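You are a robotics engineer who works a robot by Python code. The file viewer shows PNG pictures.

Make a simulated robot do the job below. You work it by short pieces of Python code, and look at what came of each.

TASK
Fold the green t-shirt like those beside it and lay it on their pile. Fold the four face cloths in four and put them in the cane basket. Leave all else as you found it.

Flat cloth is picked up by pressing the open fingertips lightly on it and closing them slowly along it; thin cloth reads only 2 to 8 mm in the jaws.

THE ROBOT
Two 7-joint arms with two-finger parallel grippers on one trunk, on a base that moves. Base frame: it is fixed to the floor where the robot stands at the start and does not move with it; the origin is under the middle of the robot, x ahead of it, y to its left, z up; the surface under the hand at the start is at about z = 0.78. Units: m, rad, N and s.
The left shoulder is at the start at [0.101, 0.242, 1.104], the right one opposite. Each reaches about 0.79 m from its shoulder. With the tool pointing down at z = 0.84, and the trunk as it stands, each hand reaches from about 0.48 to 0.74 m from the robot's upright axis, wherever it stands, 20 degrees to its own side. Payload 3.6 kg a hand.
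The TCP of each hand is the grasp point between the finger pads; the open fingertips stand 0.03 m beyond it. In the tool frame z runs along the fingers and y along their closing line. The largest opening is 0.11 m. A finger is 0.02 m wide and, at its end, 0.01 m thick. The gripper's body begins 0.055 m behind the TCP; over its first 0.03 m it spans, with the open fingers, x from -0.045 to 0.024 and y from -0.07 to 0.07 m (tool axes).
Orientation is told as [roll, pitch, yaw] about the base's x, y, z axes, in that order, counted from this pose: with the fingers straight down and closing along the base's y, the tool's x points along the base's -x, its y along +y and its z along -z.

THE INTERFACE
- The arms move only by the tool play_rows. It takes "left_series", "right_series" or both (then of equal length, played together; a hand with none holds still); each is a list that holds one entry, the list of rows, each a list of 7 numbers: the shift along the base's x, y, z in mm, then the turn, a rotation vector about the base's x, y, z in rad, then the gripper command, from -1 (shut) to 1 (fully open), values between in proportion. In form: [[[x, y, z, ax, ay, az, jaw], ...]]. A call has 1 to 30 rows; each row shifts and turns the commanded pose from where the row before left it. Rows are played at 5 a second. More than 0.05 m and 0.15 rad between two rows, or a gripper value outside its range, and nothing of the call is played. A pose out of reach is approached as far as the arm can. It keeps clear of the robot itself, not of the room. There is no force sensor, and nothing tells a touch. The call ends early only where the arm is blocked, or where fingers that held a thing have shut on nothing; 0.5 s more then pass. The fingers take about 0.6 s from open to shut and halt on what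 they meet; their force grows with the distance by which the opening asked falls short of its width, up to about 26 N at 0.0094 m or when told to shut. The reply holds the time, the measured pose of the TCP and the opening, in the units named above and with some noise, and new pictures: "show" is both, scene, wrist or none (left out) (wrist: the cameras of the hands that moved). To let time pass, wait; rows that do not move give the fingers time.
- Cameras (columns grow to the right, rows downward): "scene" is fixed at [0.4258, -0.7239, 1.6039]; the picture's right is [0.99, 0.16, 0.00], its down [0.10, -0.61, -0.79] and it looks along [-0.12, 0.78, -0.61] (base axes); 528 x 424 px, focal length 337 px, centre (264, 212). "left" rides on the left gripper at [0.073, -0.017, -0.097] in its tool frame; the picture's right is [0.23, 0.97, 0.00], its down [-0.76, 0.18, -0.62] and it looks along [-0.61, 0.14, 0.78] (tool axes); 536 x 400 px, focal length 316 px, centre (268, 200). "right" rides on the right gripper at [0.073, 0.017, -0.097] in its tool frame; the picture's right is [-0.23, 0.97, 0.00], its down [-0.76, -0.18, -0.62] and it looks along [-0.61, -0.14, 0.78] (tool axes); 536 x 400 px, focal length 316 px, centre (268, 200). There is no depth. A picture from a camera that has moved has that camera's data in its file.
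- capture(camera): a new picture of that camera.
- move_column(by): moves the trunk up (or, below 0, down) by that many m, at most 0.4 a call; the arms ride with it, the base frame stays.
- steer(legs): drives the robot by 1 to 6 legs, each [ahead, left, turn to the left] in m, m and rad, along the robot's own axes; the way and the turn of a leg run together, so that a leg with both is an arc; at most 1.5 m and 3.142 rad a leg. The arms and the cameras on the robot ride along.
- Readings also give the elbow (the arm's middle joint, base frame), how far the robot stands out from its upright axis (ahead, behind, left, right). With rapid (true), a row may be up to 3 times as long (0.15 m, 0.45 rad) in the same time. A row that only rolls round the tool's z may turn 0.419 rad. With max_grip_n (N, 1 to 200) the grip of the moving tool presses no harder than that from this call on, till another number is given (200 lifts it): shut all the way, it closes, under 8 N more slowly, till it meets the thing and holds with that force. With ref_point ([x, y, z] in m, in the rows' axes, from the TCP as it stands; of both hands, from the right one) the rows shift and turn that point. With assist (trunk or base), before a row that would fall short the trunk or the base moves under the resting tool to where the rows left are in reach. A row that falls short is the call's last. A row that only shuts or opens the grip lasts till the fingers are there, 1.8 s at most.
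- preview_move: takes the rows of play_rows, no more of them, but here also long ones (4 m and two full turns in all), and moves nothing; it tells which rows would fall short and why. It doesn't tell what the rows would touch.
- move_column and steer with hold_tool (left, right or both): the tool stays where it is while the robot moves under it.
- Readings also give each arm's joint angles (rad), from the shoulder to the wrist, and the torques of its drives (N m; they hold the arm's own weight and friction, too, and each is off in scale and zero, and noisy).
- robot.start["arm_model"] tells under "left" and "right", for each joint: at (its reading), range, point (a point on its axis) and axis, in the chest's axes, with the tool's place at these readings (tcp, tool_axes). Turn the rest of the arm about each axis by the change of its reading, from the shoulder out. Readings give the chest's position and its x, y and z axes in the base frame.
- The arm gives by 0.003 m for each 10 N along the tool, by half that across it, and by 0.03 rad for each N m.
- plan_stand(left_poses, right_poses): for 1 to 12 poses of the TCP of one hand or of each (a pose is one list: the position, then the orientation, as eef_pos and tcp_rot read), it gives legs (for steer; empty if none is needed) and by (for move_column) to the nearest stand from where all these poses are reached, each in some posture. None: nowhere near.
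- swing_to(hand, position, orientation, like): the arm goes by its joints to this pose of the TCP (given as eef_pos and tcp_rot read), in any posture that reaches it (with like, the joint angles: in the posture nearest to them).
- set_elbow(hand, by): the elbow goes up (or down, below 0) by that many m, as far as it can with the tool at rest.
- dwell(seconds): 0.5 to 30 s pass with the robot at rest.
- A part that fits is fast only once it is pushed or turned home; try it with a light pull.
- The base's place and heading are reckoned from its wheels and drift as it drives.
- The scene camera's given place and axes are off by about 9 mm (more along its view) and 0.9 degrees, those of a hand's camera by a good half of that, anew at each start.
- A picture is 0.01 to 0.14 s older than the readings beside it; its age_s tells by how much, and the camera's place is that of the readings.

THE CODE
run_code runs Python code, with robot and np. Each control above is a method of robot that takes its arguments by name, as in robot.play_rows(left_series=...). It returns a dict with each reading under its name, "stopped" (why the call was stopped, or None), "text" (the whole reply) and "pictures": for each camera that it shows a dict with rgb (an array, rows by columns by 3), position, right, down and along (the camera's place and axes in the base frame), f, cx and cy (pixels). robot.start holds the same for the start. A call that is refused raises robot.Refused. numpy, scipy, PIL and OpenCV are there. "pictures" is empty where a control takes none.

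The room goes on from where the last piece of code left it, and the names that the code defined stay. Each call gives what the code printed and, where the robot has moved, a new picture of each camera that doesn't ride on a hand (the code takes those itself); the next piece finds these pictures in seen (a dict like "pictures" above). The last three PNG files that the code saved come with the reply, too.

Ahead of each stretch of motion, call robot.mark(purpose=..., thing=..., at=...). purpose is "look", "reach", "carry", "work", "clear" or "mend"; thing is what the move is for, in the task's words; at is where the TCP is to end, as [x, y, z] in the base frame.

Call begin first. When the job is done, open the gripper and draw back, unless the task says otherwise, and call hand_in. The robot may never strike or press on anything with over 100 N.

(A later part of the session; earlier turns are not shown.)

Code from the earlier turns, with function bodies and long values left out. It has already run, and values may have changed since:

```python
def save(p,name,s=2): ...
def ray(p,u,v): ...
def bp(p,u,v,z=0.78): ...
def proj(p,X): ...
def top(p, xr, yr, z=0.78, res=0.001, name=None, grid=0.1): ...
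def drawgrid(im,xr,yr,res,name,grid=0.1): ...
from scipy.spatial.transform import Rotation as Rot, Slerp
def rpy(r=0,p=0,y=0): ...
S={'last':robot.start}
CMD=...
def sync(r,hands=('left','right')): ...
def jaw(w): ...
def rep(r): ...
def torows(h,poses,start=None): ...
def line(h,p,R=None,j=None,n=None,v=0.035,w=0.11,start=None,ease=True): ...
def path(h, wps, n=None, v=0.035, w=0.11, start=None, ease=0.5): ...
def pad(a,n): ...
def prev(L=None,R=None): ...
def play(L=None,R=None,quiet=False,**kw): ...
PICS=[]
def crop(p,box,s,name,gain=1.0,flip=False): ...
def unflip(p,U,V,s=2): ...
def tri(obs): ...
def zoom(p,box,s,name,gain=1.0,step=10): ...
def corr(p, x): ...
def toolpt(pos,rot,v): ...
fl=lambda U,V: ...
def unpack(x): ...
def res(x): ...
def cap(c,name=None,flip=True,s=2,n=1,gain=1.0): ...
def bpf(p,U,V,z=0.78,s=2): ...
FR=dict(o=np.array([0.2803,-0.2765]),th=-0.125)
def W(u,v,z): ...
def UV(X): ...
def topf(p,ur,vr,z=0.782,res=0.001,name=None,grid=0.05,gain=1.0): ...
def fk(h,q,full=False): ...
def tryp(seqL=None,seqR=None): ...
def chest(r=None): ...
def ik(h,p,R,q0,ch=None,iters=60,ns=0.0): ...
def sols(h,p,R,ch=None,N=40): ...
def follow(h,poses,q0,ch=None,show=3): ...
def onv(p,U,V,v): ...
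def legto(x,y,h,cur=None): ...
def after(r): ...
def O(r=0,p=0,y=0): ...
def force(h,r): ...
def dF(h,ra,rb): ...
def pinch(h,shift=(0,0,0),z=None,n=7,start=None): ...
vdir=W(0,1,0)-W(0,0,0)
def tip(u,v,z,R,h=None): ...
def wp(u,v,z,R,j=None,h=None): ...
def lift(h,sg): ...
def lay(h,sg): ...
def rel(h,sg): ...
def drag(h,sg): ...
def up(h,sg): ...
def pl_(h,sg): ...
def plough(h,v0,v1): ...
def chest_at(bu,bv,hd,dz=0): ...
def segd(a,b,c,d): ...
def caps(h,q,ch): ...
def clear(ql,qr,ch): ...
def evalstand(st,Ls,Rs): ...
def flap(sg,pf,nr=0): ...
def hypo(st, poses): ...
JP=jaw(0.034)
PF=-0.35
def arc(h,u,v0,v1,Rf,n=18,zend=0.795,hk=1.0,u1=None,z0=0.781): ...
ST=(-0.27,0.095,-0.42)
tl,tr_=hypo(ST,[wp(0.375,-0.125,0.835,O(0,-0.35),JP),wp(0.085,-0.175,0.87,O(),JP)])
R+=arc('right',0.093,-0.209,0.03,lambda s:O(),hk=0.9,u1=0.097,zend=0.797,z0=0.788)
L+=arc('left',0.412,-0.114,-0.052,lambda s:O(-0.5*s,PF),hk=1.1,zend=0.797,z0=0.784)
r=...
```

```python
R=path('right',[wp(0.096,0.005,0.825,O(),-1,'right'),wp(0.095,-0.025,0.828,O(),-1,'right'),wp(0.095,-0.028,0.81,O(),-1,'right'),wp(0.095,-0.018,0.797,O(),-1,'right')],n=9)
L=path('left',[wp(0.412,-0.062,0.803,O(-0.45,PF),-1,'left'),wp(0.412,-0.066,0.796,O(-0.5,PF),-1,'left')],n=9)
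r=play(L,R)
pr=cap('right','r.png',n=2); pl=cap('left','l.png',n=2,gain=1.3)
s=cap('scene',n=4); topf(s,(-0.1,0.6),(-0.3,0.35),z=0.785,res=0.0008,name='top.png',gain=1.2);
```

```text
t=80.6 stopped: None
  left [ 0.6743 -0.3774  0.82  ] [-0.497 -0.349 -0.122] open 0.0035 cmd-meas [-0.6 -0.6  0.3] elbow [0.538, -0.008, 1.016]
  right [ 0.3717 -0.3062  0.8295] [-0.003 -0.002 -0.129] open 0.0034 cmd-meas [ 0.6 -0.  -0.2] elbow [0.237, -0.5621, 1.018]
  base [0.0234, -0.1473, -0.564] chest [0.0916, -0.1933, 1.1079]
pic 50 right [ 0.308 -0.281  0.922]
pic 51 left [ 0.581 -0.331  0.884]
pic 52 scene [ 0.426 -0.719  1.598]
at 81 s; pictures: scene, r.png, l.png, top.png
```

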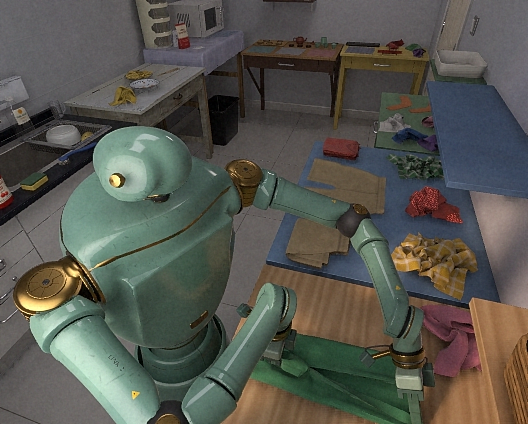

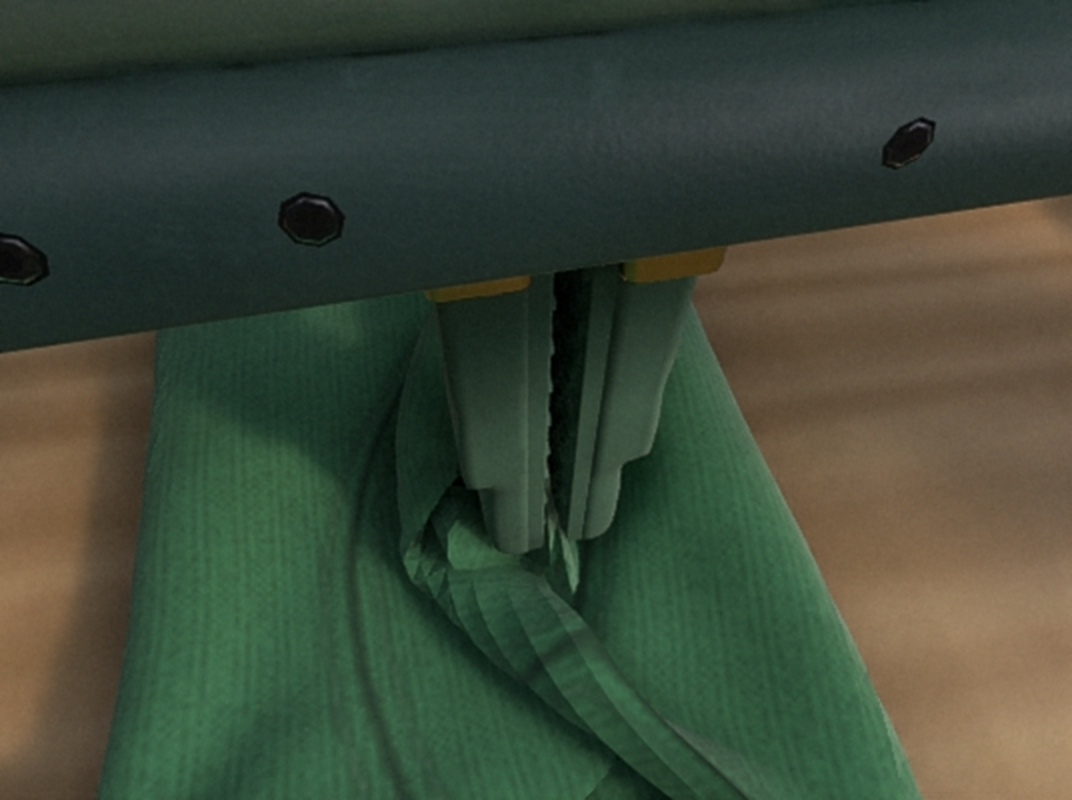

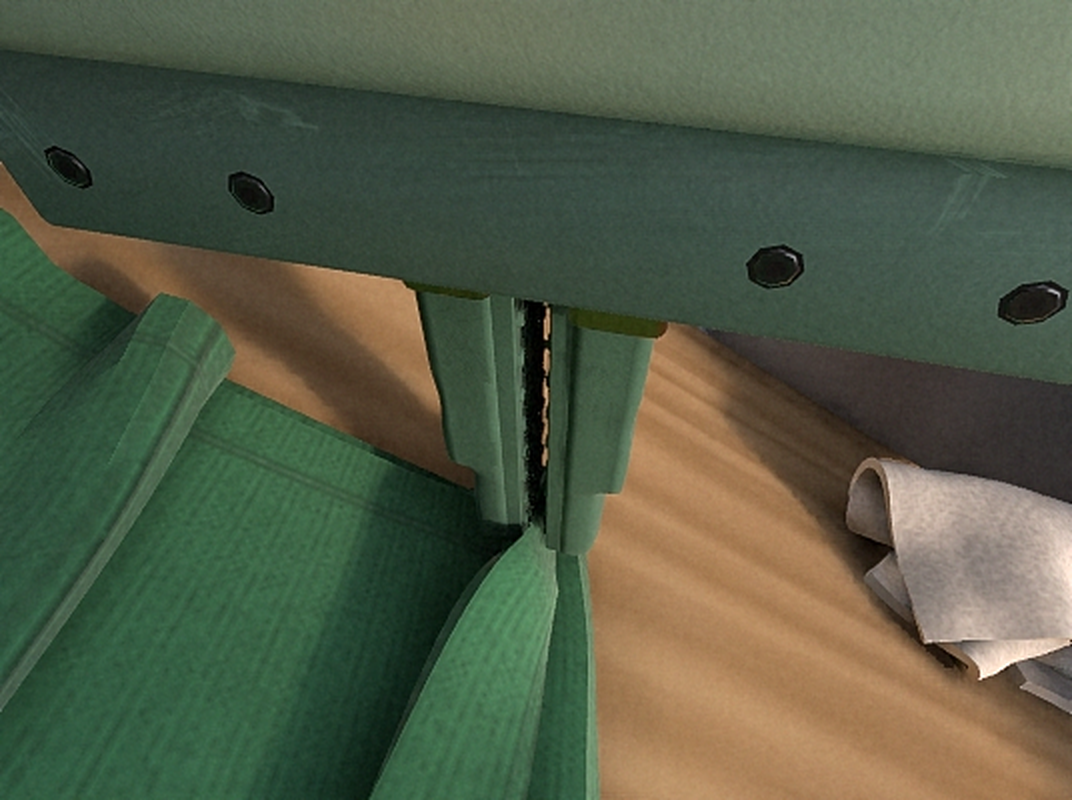

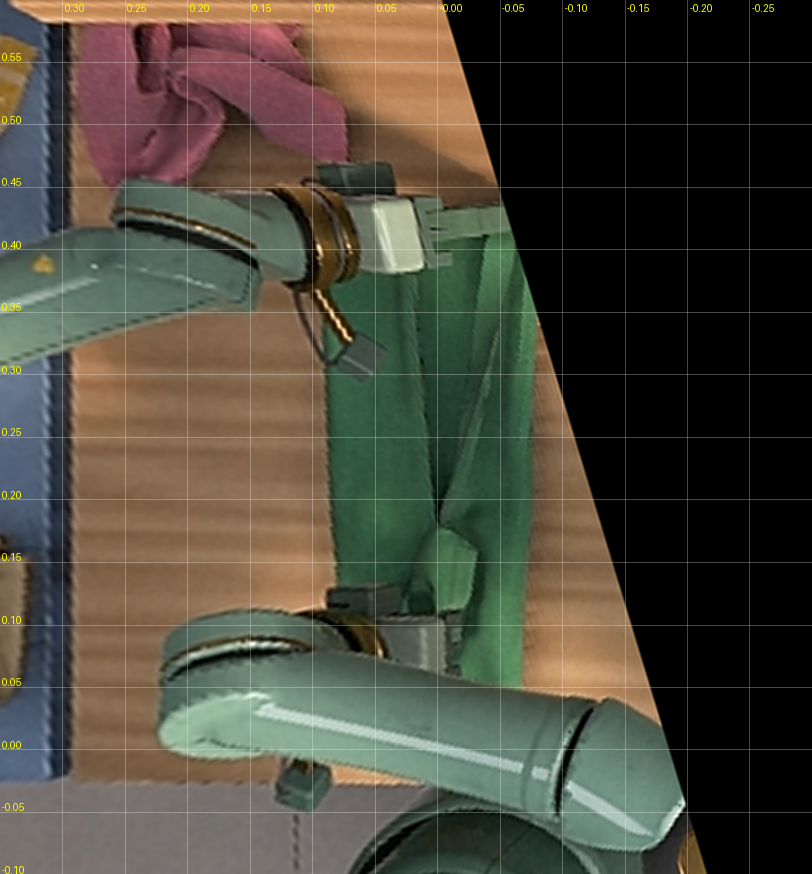

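```python
R=path('right',[wp(0.095,-0.04,0.852,O(),-1,'right'),wp(0.094,-0.078,0.88,O(),-1,'right'),wp(0.093,-0.118,0.865,O(),-1,'right'),wp(0.093,-0.135,0.845,O(),-1,'right')],n=11)
robot.mark(purpose='mend',thing='right fold of the green t-shirt',at=list(W(0.095,-0.018,0.83)))
r=play(R=R)
pr=cap('right','r.png',n=2); pl=cap('left','l.png',n=2,gain=1.3)
s=cap('scene',n=4); topf(s,(-0.1,0.6),(-0.3,0.35),z=0.785,res=0.0008,name='top.png',gain=1.2);
```

```text
t=83.2 stopped: None
  left [ 0.6743 -0.3774  0.82  ] [-0.497 -0.349 -0.122] open 0.0035 cmd-meas [-0.6 -0.6  0.3] elbow [0.5369, -0.008, 1.0159]
  right [ 0.3551 -0.4217  0.8778] [ 0.    -0.005 -0.128] open 0.0034 cmd-meas [ 0.6 -0.3 -0.5] elbow [0.173, -0.6461, 1.0481]
  base [0.0234, -0.1473, -0.564] chest [0.0915, -0.1934, 1.1081]
pic 53 right [ 0.291 -0.396  0.97 ]
pic 54 left [ 0.581 -0.331  0.884]
pic 55 scene [ 0.426 -0.719  1.598]
at 83 s; pictures: scene, r.png, l.png, top.png
```

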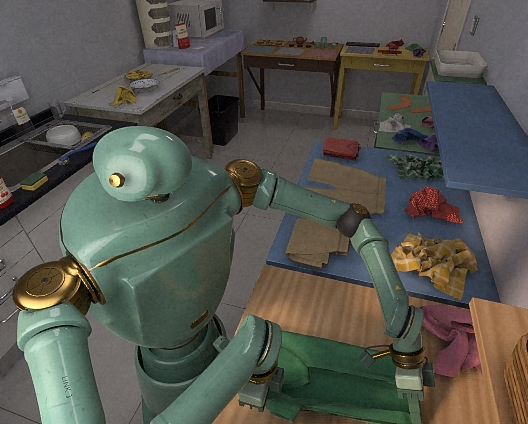

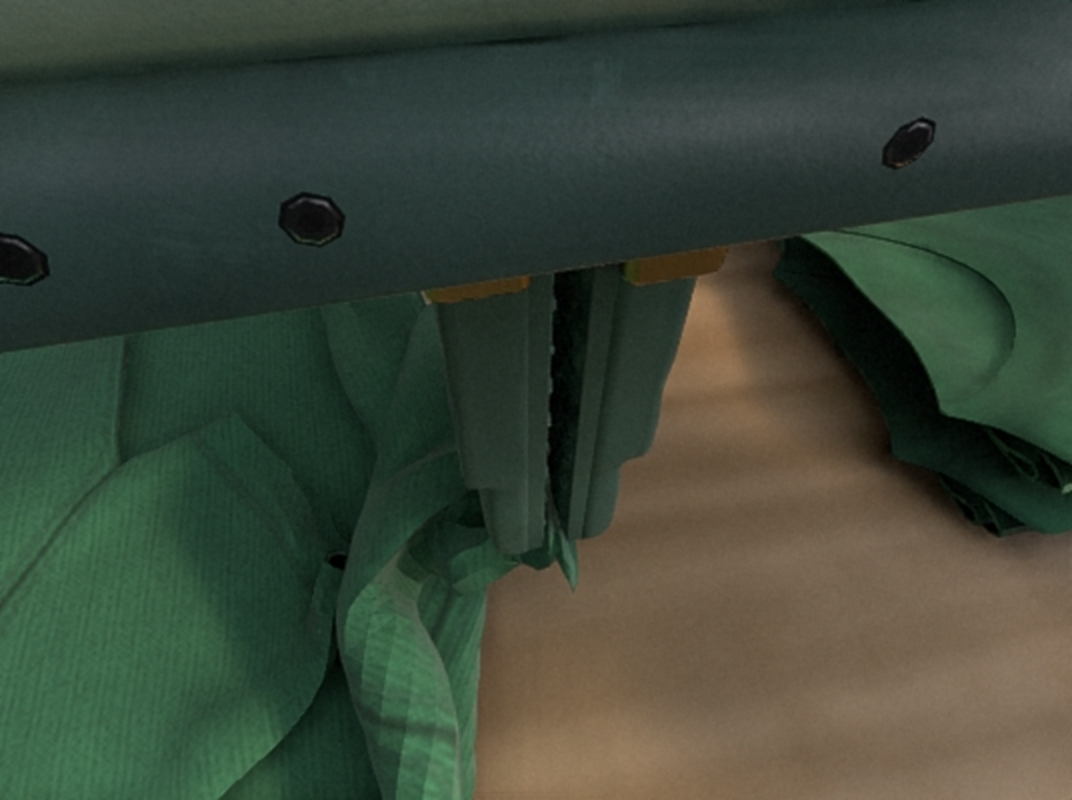

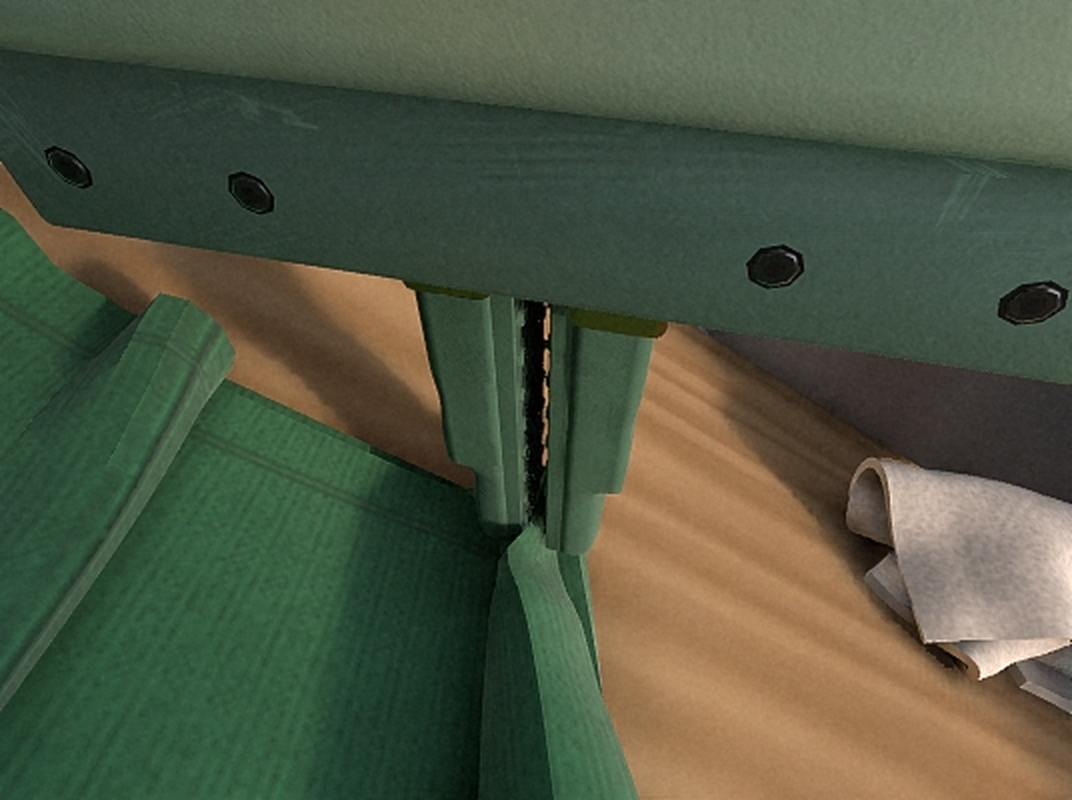

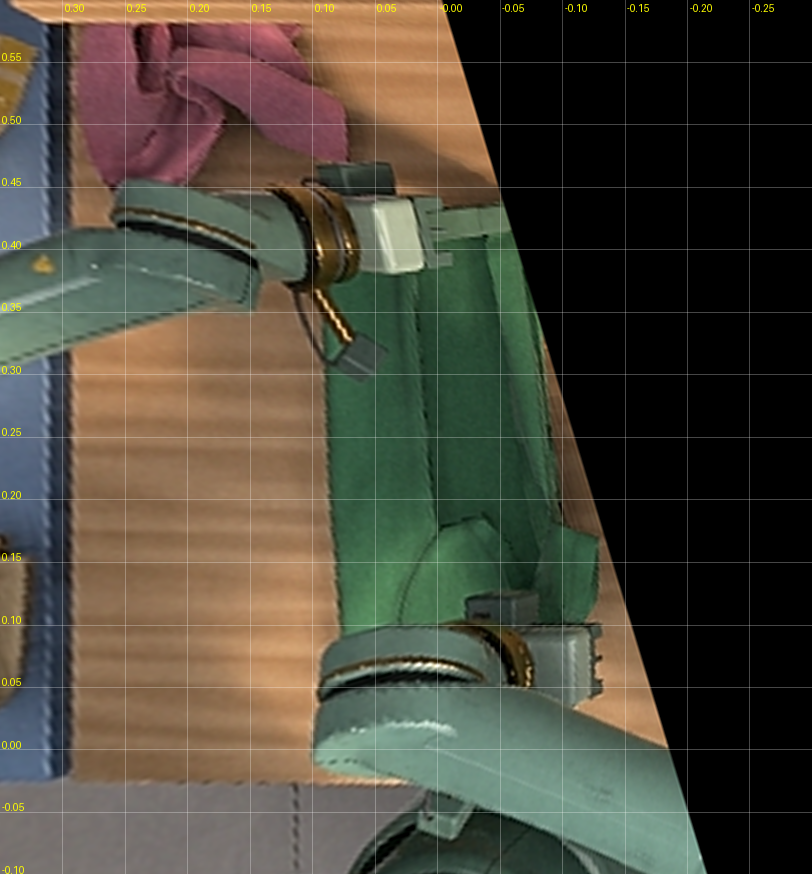

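```python
R=path('right',[wp(0.093,-0.10,0.856,O(),-1,'right'),wp(0.094,-0.055,0.84,O(),-1,'right'),wp(0.095,-0.022,0.802,O(),-1,'right')],n=10)
r=play(R=R)
pr=cap('right','r.png',n=2)
topf(pr,(0.0,0.3),(-0.2,0.15),z=0.787,res=0.0004,name='t2.png',gain=1.3,grid=0.025)
s=cap('scene',n=4); topf(s,(-0.1,0.6),(-0.3,0.35),z=0.785,res=0.0008,name='top.png',gain=1.2);
```

```text
t=86.0 stopped: None
  left [ 0.6742 -0.3774  0.8201] [-0.497 -0.349 -0.122] open 0.0035 cmd-meas [-0.5 -0.6  0.2] elbow [0.5368, -0.008, 1.0171]
  right [ 0.3711 -0.3098  0.8348] [-0.002 -0.001 -0.129] open 0.0034 cmd-meas [ 0.7 -0.4 -0.5] elbow [0.2341, -0.5649, 1.0188]
  base [0.0234, -0.1473, -0.564] chest [0.0911, -0.1931, 1.1091]
pic 56 right [ 0.307 -0.285  0.927]
pic 57 scene [ 0.426 -0.719  1.598]
at 86 s; pictures: scene, r.png, t2.png, top.png
```

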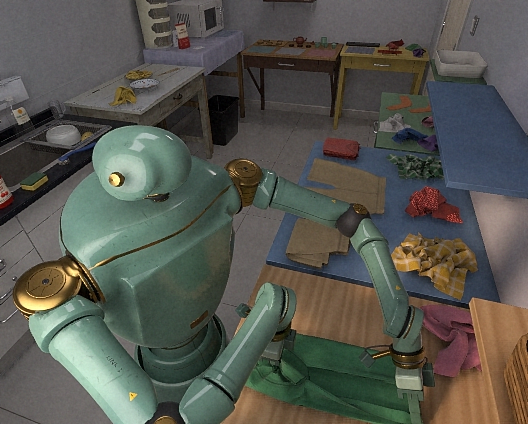

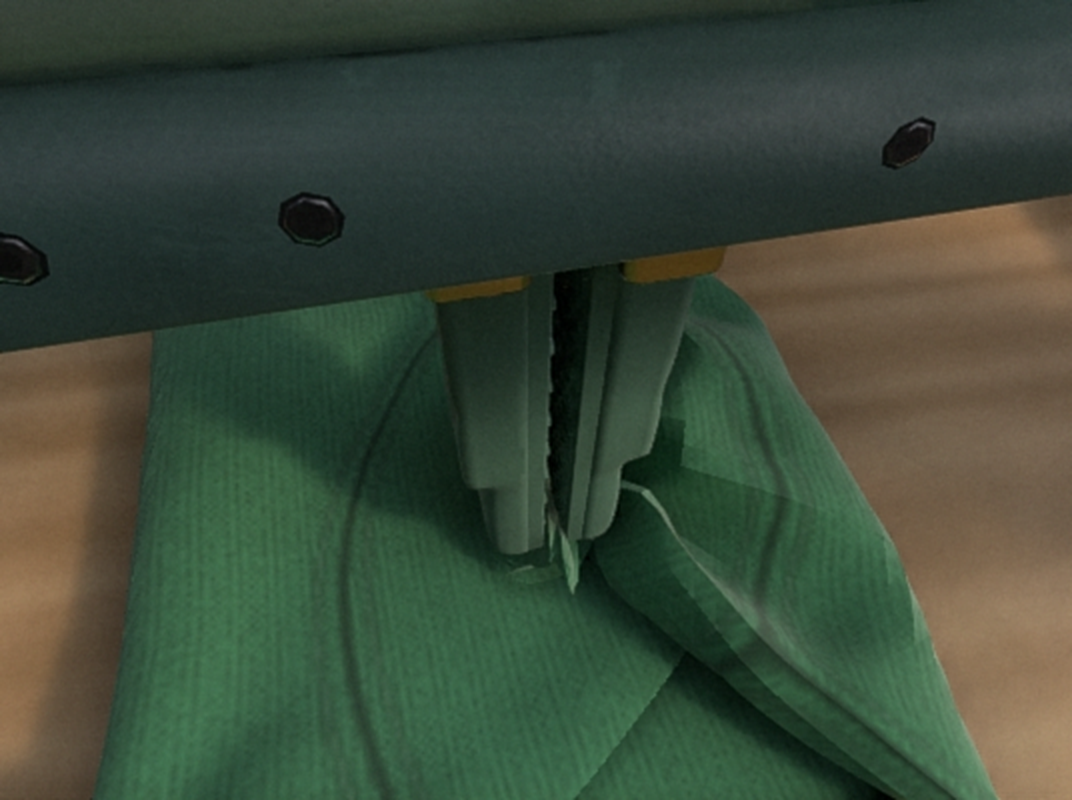

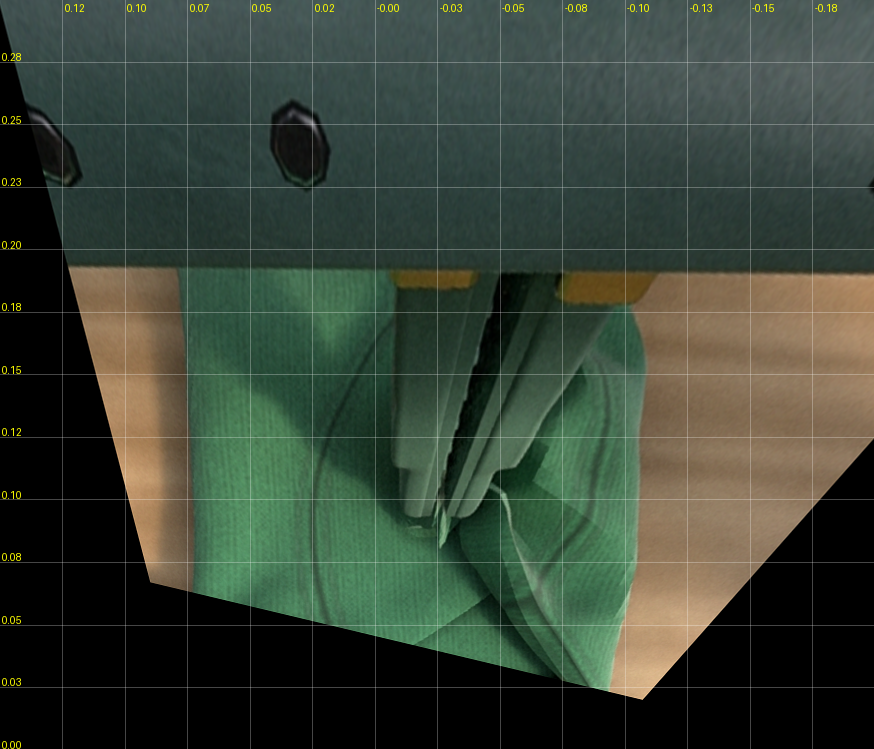

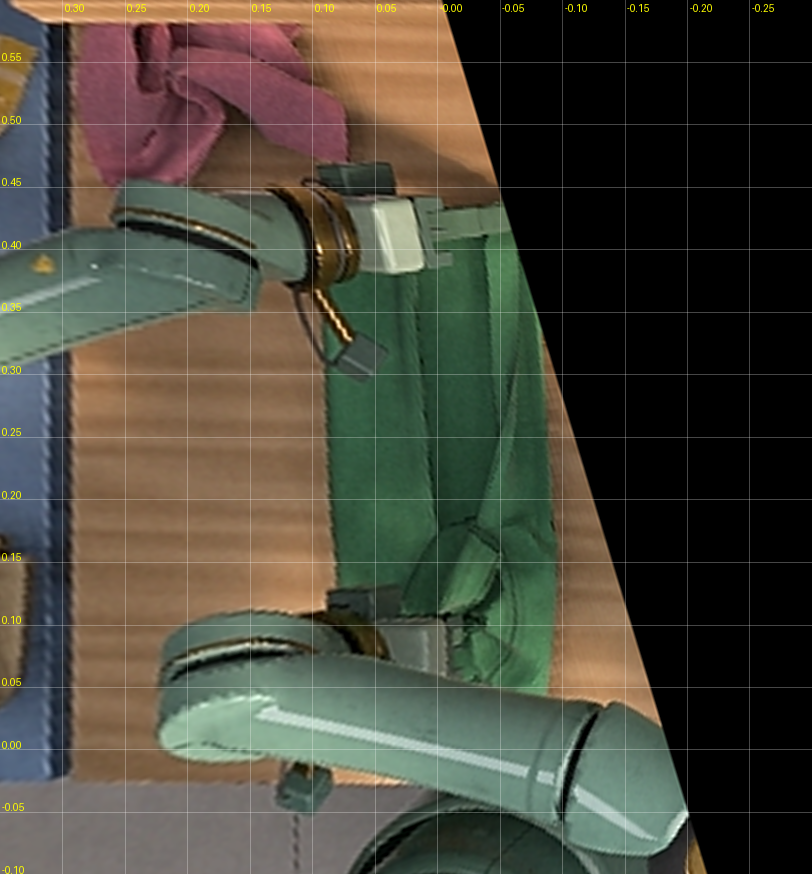

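```python
R=[wp(0.095,-0.02,0.798,O(),-1,'right'),wp(0.095,-0.013,0.798,O(),jaw(0.016),'right'),wp(0.095,-0.005,0.798,O(),jaw(0.03),'right'),wp(0.095,0.01,0.799,O(),JP,'right'),wp(0.095,0.03,0.802,O(),JP,'right')]
L=[wp(0.412,-0.063,0.795,O(-0.5,PF),-1,'left'),wp(0.412,-0.056,0.797,O(-0.5,PF),jaw(0.016),'left'),wp(0.412,-0.048,0.80,O(-0.5,PF),jaw(0.03),'left'),wp(0.412,-0.036,0.802,O(-0.48,PF),JP,'left'),wp(0.412,-0.022,0.808,O(-0.45,PF),JP,'left')]
R+=path('right',[wp(0.09,0.04,0.83,O(),JP,'right'),wp(0.07,-0.03,0.90,O(),JP,'right')],start=R[-1],n=6)
L+=path('left',[wp(0.40,0.0,0.835,O(-0.3,PF),JP,'left'),wp(0.30,0.08,0.89,O(0,-0.1),JP,'left')],start=L[-1],n=6)
r=prev(L,R)
if 'every row' in r['text']:
    robot.mark(purpose='clear',thing='right side of the green t-shirt',at=list(R[-1][0]))
    r=play(L,R)
    pr=cap('right','r.png',n=2); pl=cap('left','l.png',n=2,gain=1.3)
    s=cap('scene',n=4); topf(s,(-0.1,0.6),(-0.3,0.35),z=0.785,res=0.0008,name='top.png',gain=1.2);
```

```text
every row is in reach
t=88.7 stopped: None
  left [ 0.5854 -0.2327  0.9193] [-0.007 -0.103 -0.122] open 0.0339 cmd-meas [-0.4 -1.5  0.2] elbow [0.544, 0.0601, 1.1171]
  right [ 0.3451 -0.3146  0.933 ] [ 0.001 -0.002 -0.128] open 0.0339 cmd-meas [ 0.9 -0.4 -0.7] elbow [0.2379, -0.582, 1.0961]
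  base [0.0234, -0.1473, -0.564] chest [0.0915, -0.1929, 1.1083]
pic 58 right [ 0.282 -0.29   1.025]
pic 59 left [ 0.504 -0.236  1.011]
pic 60 scene [ 0.426 -0.719  1.598]
at 89 s; pictures: scene, r.png, l.png, top.png
```

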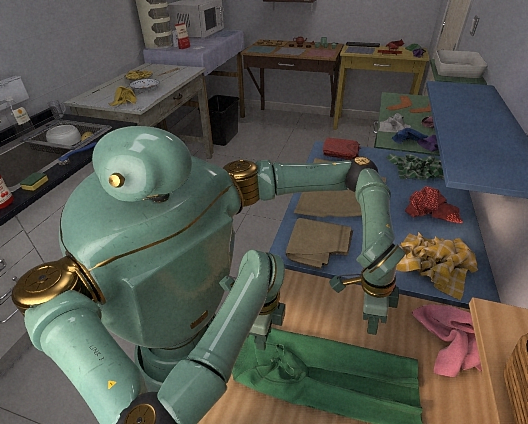

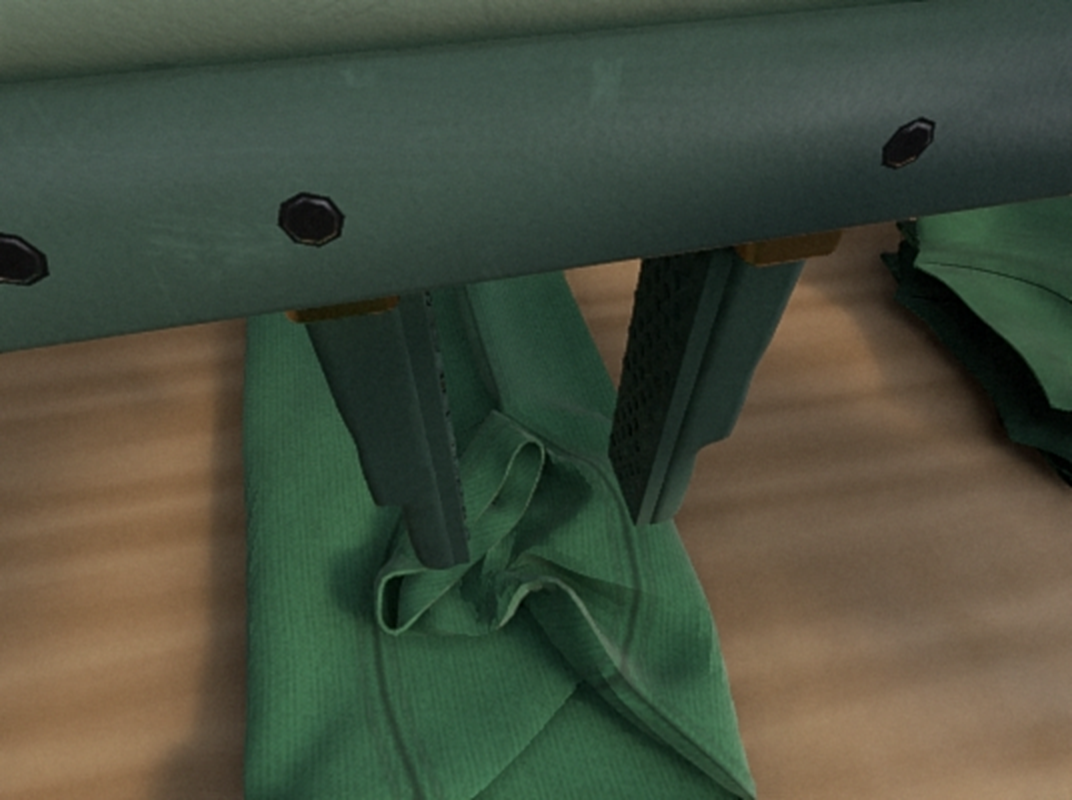

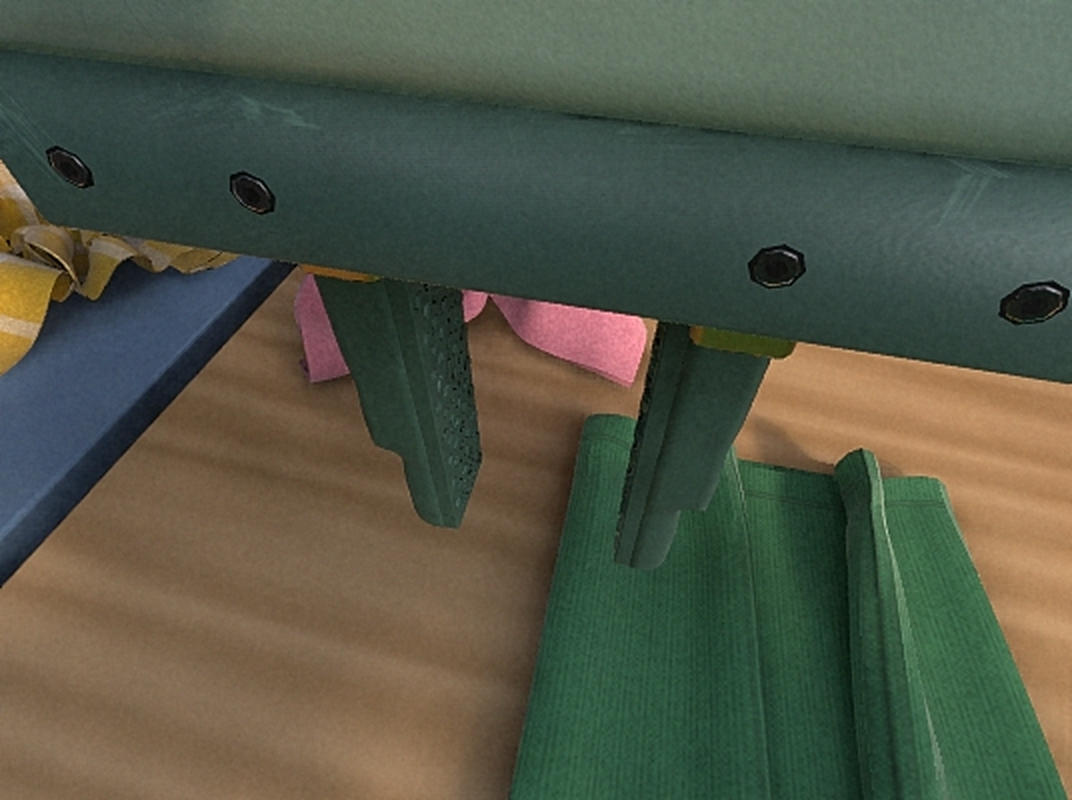

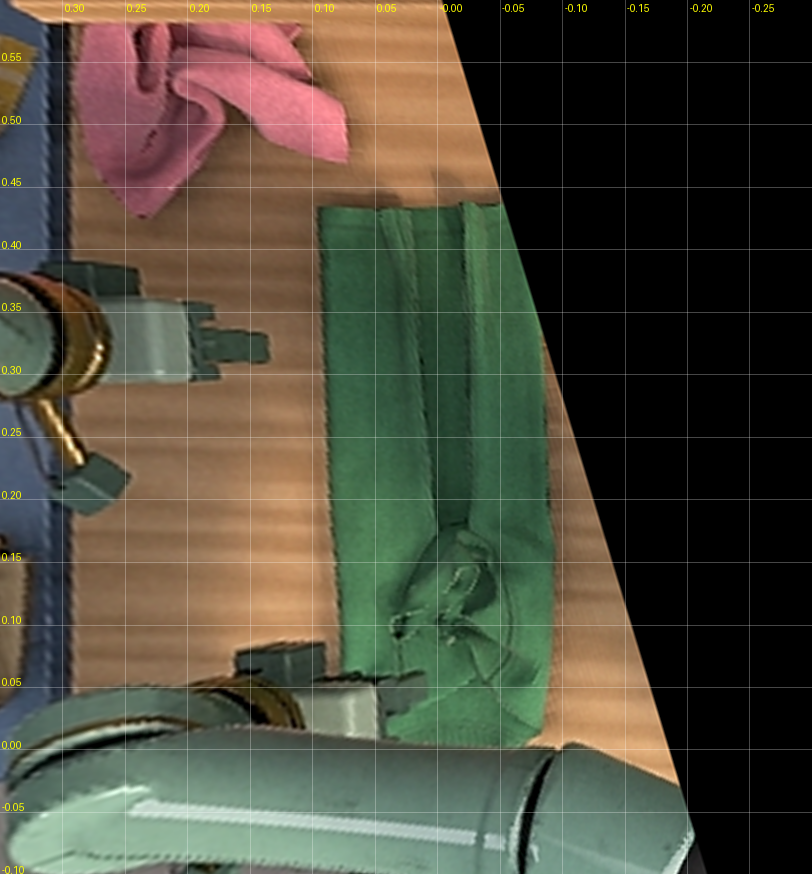

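```python
topf(pr,(0.0,0.25),(-0.15,0.12),z=0.79,res=0.0003,name='t2.png',gain=1.4,grid=0.025)
s=cap('scene',n=10); zoom(s,(230,320,330,410),10,'c1.png',1.6)
topf(s,(0.0,0.25),(-0.15,0.12),z=0.79,res=0.0003,name='t1.png',gain=1.4,grid=0.025);
```

```text
pic 61 scene [ 0.426 -0.719  1.598]
at 89 s; pictures: t2.png, c1.png, t1.png
```

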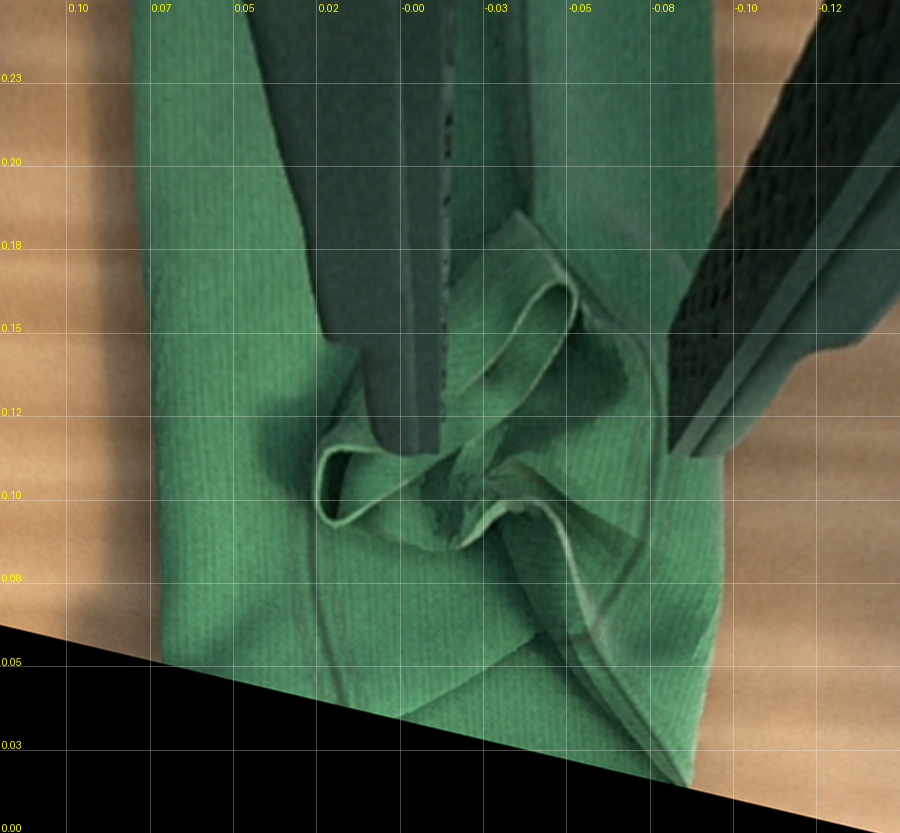

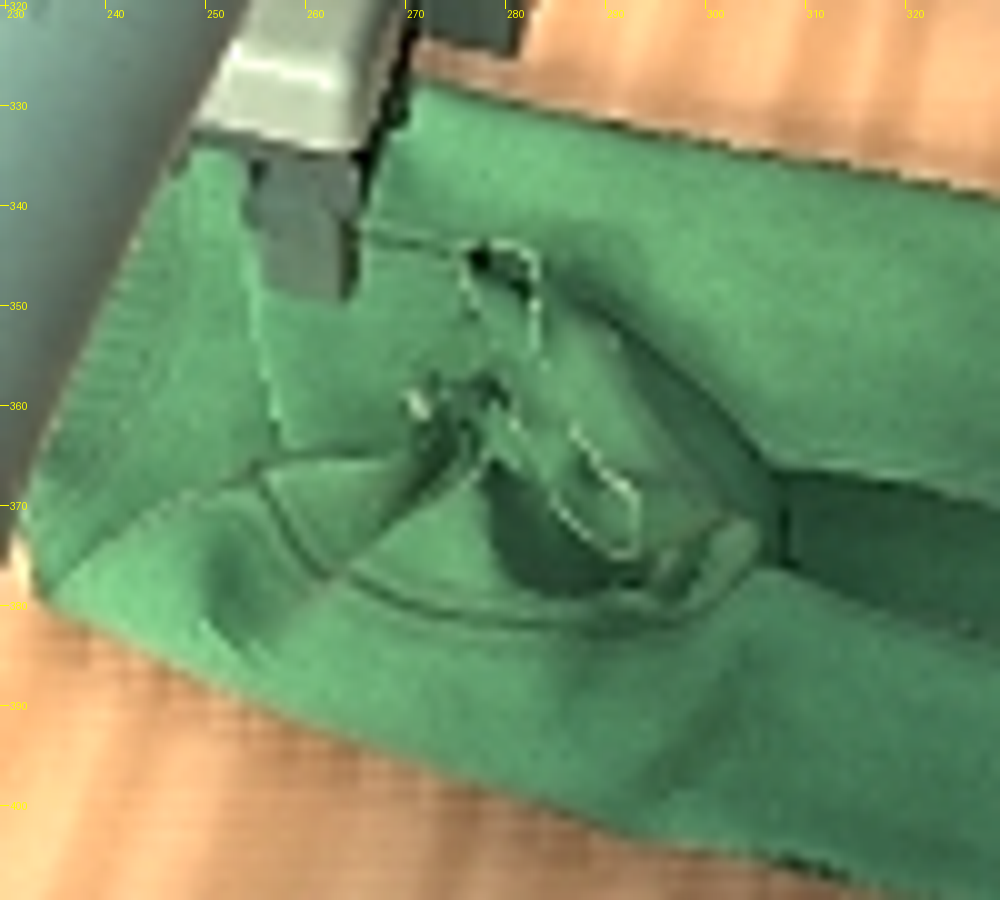

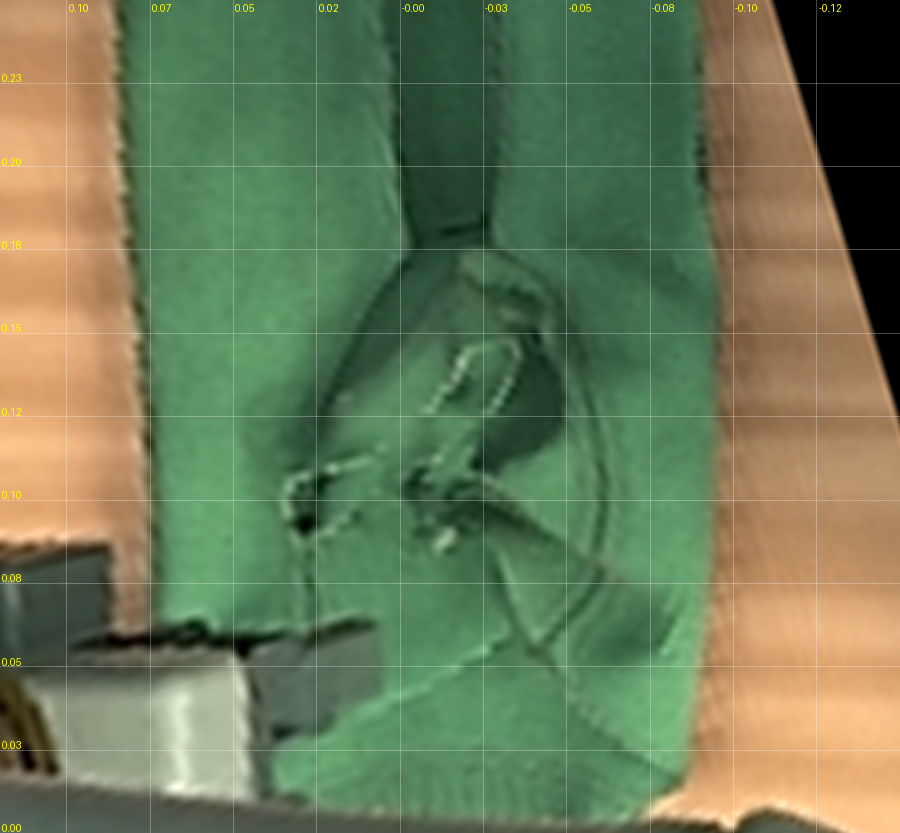

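```python
psi=-0.47; dvec=np.array([-np.sin(psi),np.cos(psi)]); f0=np.array([0.103,-0.068])
def spread(w,z,roll):
    c=f0+dvec*(w/2+0.005); return wp(c[0],c[1],z+np.sin(roll)*(w/2),O(roll,0,psi),jaw(w),'right')
R=path('right',[spread(0.004,0.83,0),spread(0.004,0.783,0)],n=7)
R+=[R[-1]]+[spread(w,0.783,0.10*min(1,w/0.04)) for w in np.linspace(0.013,0.09,9)]
R+=path('right',[spread(0.09,0.81,0.1),wp(0.08,-0.03,0.90,O(0,0,-0.2),jaw(0.07),'right')],start=R[-1],n=6)
r=prev(R=R)
if 'every row' in r['text']:
    robot.mark(purpose='work',thing='smooth the right sleeve of the green t-shirt',at=list(R[16][0]))
    r=play(R=R)
    pr=cap('right','r.png',n=2)
    s=cap('scene',n=6); topf(s,(-0.1,0.6),(-0.3,0.35),z=0.785,res=0.0008,name='top.png',gain=1.2);
```

```text
every row is in reach
t=93.6 stopped: None
  left [ 0.5855 -0.233   0.9192] [-0.005 -0.101 -0.124] open 0.0339 cmd-meas [-0.5 -1.2  0.3] elbow [0.5439, 0.059, 1.1168]
  right [ 0.3551 -0.3166  0.9327] [ 0.004 -0.002 -0.33 ] open 0.07 cmd-meas [ 0.8  0.4 -0.4] elbow [0.238, -0.582, 1.1051]
  base [0.0234, -0.1473, -0.564] chest [0.0915, -0.193, 1.108]
pic 62 right [ 0.298 -0.28   1.025]
pic 63 scene [ 0.426 -0.719  1.598]
at 94 s; pictures: scene, r.png, top.png
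```

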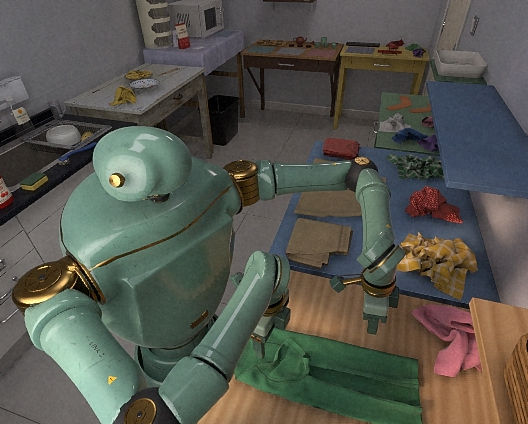

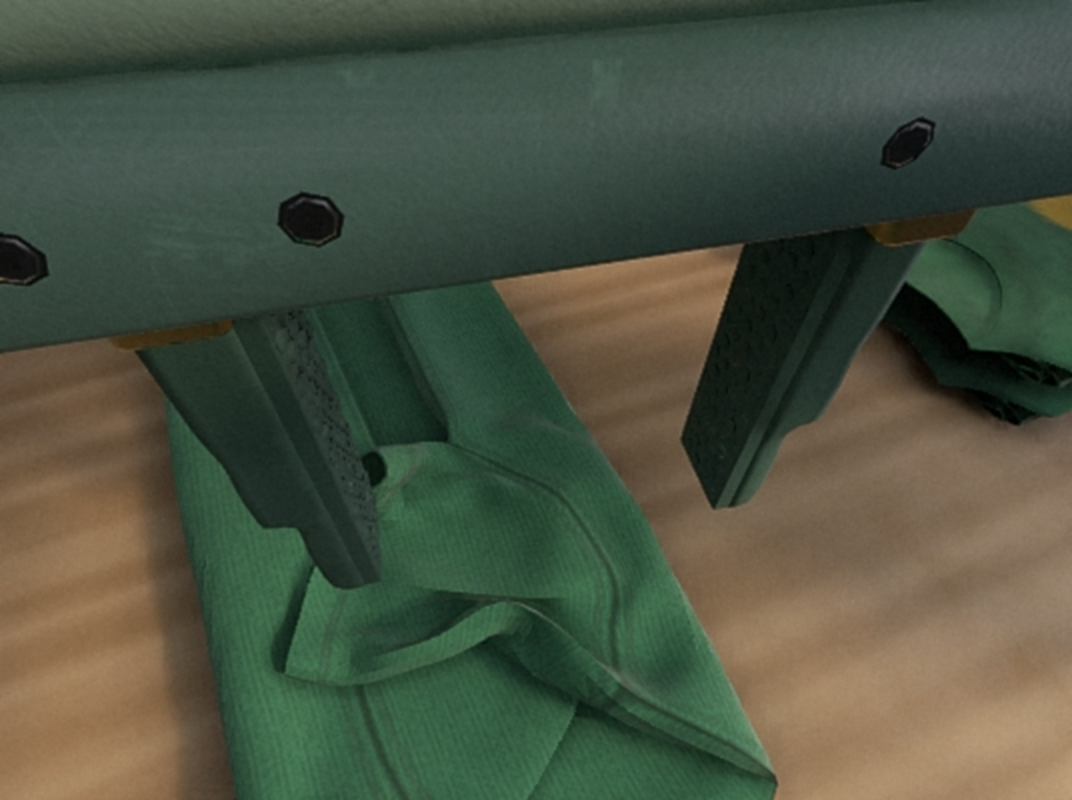

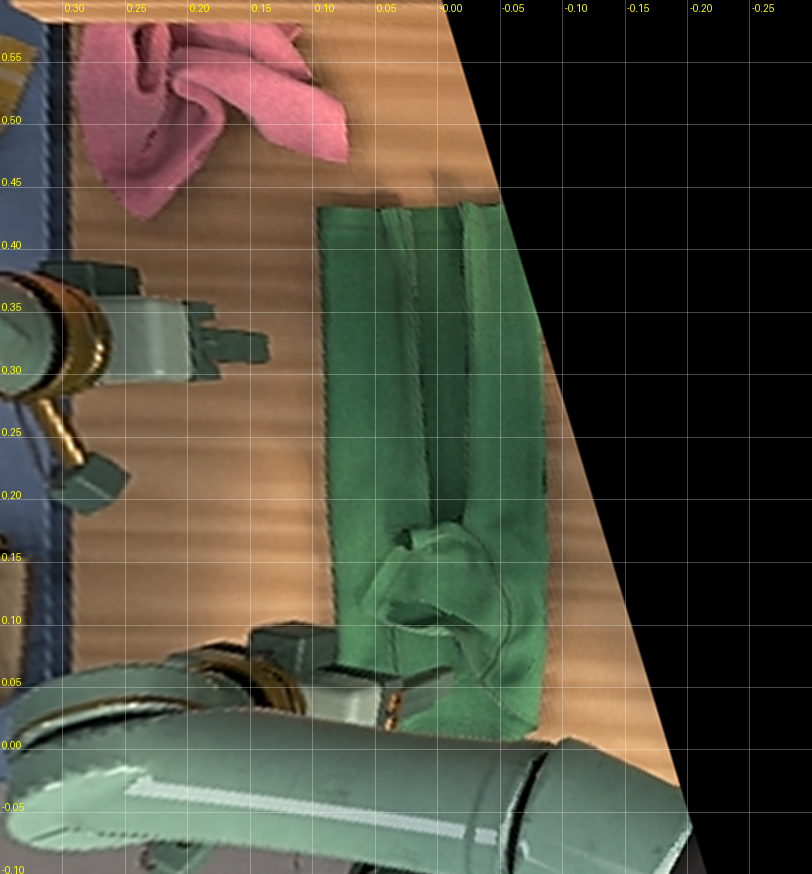

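```python
def OY(yaw,lean_v=0,pitch=0):
    # yaw first, then leans about the table's axes: lean_v>0 fingers point to +v; pitch<0 fingers point ahead
    return Rot.from_euler('z',FR['th'])*Rot.from_euler('y',pitch)*Rot.from_euler('x',lean_v)*Rot.from_euler('z',yaw)
for h,sg in (('left',1),('right',-1)):
    for yaw in (-1.57,1.57):
        print(h,yaw)
        q=np.array(S['last'][h+'_joint angles'])
        ch=chest_at(-0.36,0.02,0)
        a=path(h,[wp(0.03,sg*0.07,0.85,OY(yaw,-sg*0.2),0),wp(0.03,sg*0.07,0.78,OY(yaw,-sg*0.2),0),wp(0.15,sg*0.07,0.87,OY(yaw,-sg*0.2),0)],start=wp(0.08,sg*0.12,0.88,O(),0),n=12)
        o=follow(h,a,[1.5,0.6,-1.5,2.2,2,-2,2.2],ch,show=0); print('  ',[round(x[3],2) for x in o],o[-3][0].round(2),max(x[1] for x in o))
        o=follow(h,[wp(0.39,sg*0.07,0.8,OY(yaw,-sg*0.2),0)],o[-1][0],chest_at(-0.27,0.02,0),show=1)
```

```text
left -1.57
   [np.float64(0.44), np.float64(0.41), np.float64(0.38), np.float64(0.35), np.float64(0.32), np.float64(0.31), np.float64(0.3), np.float64(0.31), np.float64(0.37), np.float64(0.45), np.float64(0.6), np.float64(0.77)] [ 1.29  0.53 -1.36  2.07  1.77 -1.85  0.47] 1.961905178863494e-05
0 [ 0.68 -0.25  0.83] err 0.000 marg 0.46 j2 [ 1.5   0.06 -1.15  0.74  1.8  -1.79 -0.42] [ 0.45 -0.04  1.02]
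left 1.57
   [np.float64(0.46), np.float64(0.44), np.float64(0.42), np.float64(0.3), np.float64(0.17), np.float64(0.06), np.float64(0.01), np.float64(0.0), np.float64(0.0), np.float64(0.0), np.float64(0.01), np.float64(0.17)] [ 2.46 -0.09 -2.57  2.08  2.4  -0.18  2.73] 0.08097611433221409
0 [ 0.68 -0.25  0.83] err 0.000 marg 0.45 j7 [ 1.77  0.07 -1.94  0.73  2.41 -1.41  2.55] [ 0.46 -0.04  1.08]
right -1.57
   [np.float64(0.4), np.float64(0.38), np.float64(0.36), np.float64(0.33), np.float64(0.19), np.float64(0.04), np.float64(0.0), np.float64(0.0), np.float64(0.0), np.float64(0.0), np.float64(0.0), np.float64(0.18)] [ 2.48  0.01 -2.57  2.15  2.29 -0.16  2.73] 0.12145497223680374
0 [ 0.66 -0.4   0.83] err 0.000 marg 0.46 j5 [ 1.79  0.18 -1.95  0.84  2.4  -1.38  2.52] [ 0.39 -0.54  1.09]
right 1.57
   [np.float64(0.38), np.float64(0.35), np.float64(0.31), np.float64(0.28), np.float64(0.25), np.float64(0.24), np.float64(0.24), np.float64(0.24), np.float64(0.31), np.float64(0.39), np.float64(0.54), np.float64(0.71)] [ 1.26  0.66 -1.31  2.13  1.78 -1.83  0.39] 3.26919505514893e-05
0 [ 0.66 -0.4   0.83] err 0.000 marg 0.58 j2 [ 1.47  0.17 -1.13  0.84  1.82 -1.83 -0.42] [ 0.38 -0.54  1.02]
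at 94 s; pictures: none, as the robot has not moved
```

```python
ST=(-0.35,0.04,0.02)
robot.mark(purpose='reach',thing='shoulders of the green t-shirt',at=list(W(0.03,0.06,0.81)))
b=W(ST[0],ST[1],0)
r=robot.steer(legs=[legto(b[0],b[1],FR['th']+ST[2])]); after(r)
pr=cap('right',n=2); topf(pr,(-0.06,0.25),(-0.15,0.15),z=0.786,res=0.0004,name='t0.png',gain=1.4,grid=0.025)
LV=0.22; YA=1.6
L=path('left',[wp(0.035,0.08,0.85,OY(-1.54,-LV),jaw(0.036))],n=16,ease=0.3)
R=path('right',[wp(0.035,-0.085,0.85,OY(YA,LV),jaw(0.036))],n=16,ease=0.3)
r=prev(L,R)
if 'every row' in r['text']:
    r=play(L,R)
    pr=cap('right',n=2); pl=cap('left',n=2)
    topf(pr,(-0.06,0.2),(-0.15,0.15),z=0.786,res=0.0004,name='t1.png',gain=1.4,grid=0.025);topf(pl,(-0.06,0.2),(-0.15,0.15),z=0.786,res=0.0004,name='t2.png',gain=1.6,grid=0.025);
```

```text
t=95.4 stopped: None
  left [ 0.4776 -0.0155  0.9188] [-0.005 -0.101  0.346] open 0.0339 cmd-meas [0. 0. 0.] elbow [0.3091, 0.2271, 1.1171]
  right [ 0.3098 -0.1936  0.9325] [-0.002  0.002  0.145] open 0.07 cmd-meas [0. 0. 0.] elbow [0.326, -0.4809, 1.1049]
  base [-0.0656, -0.1958, -0.095] chest [0.0193, -0.203, 1.1078]
pic 64 right [ 0.242 -0.186  1.025]
every row is in reach
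t=99.0 stopped: None
  left [ 0.3249 -0.1953  0.8804] [-0.009 -0.225 -1.667] open 0.0339 cmd-meas [ 0.9  0.3 -1.1] elbow [0.3511, 0.134, 1.0371]
  right [ 0.304  -0.3717  0.88  ] [-0.007 -0.22   1.473] open 0.0375 cmd-meas [-0.4  0.  -0.7] elbow [0.194, -0.6672, 0.9739]
  base [-0.0656, -0.1957, -0.095] chest [0.0188, -0.2029, 1.1076]
pic 65 right [ 0.278 -0.454  0.956]
pic 66 left [ 0.32  -0.104  0.961]
at 99 s; pictures: scene, t0.png, t1.png, t2.png
```

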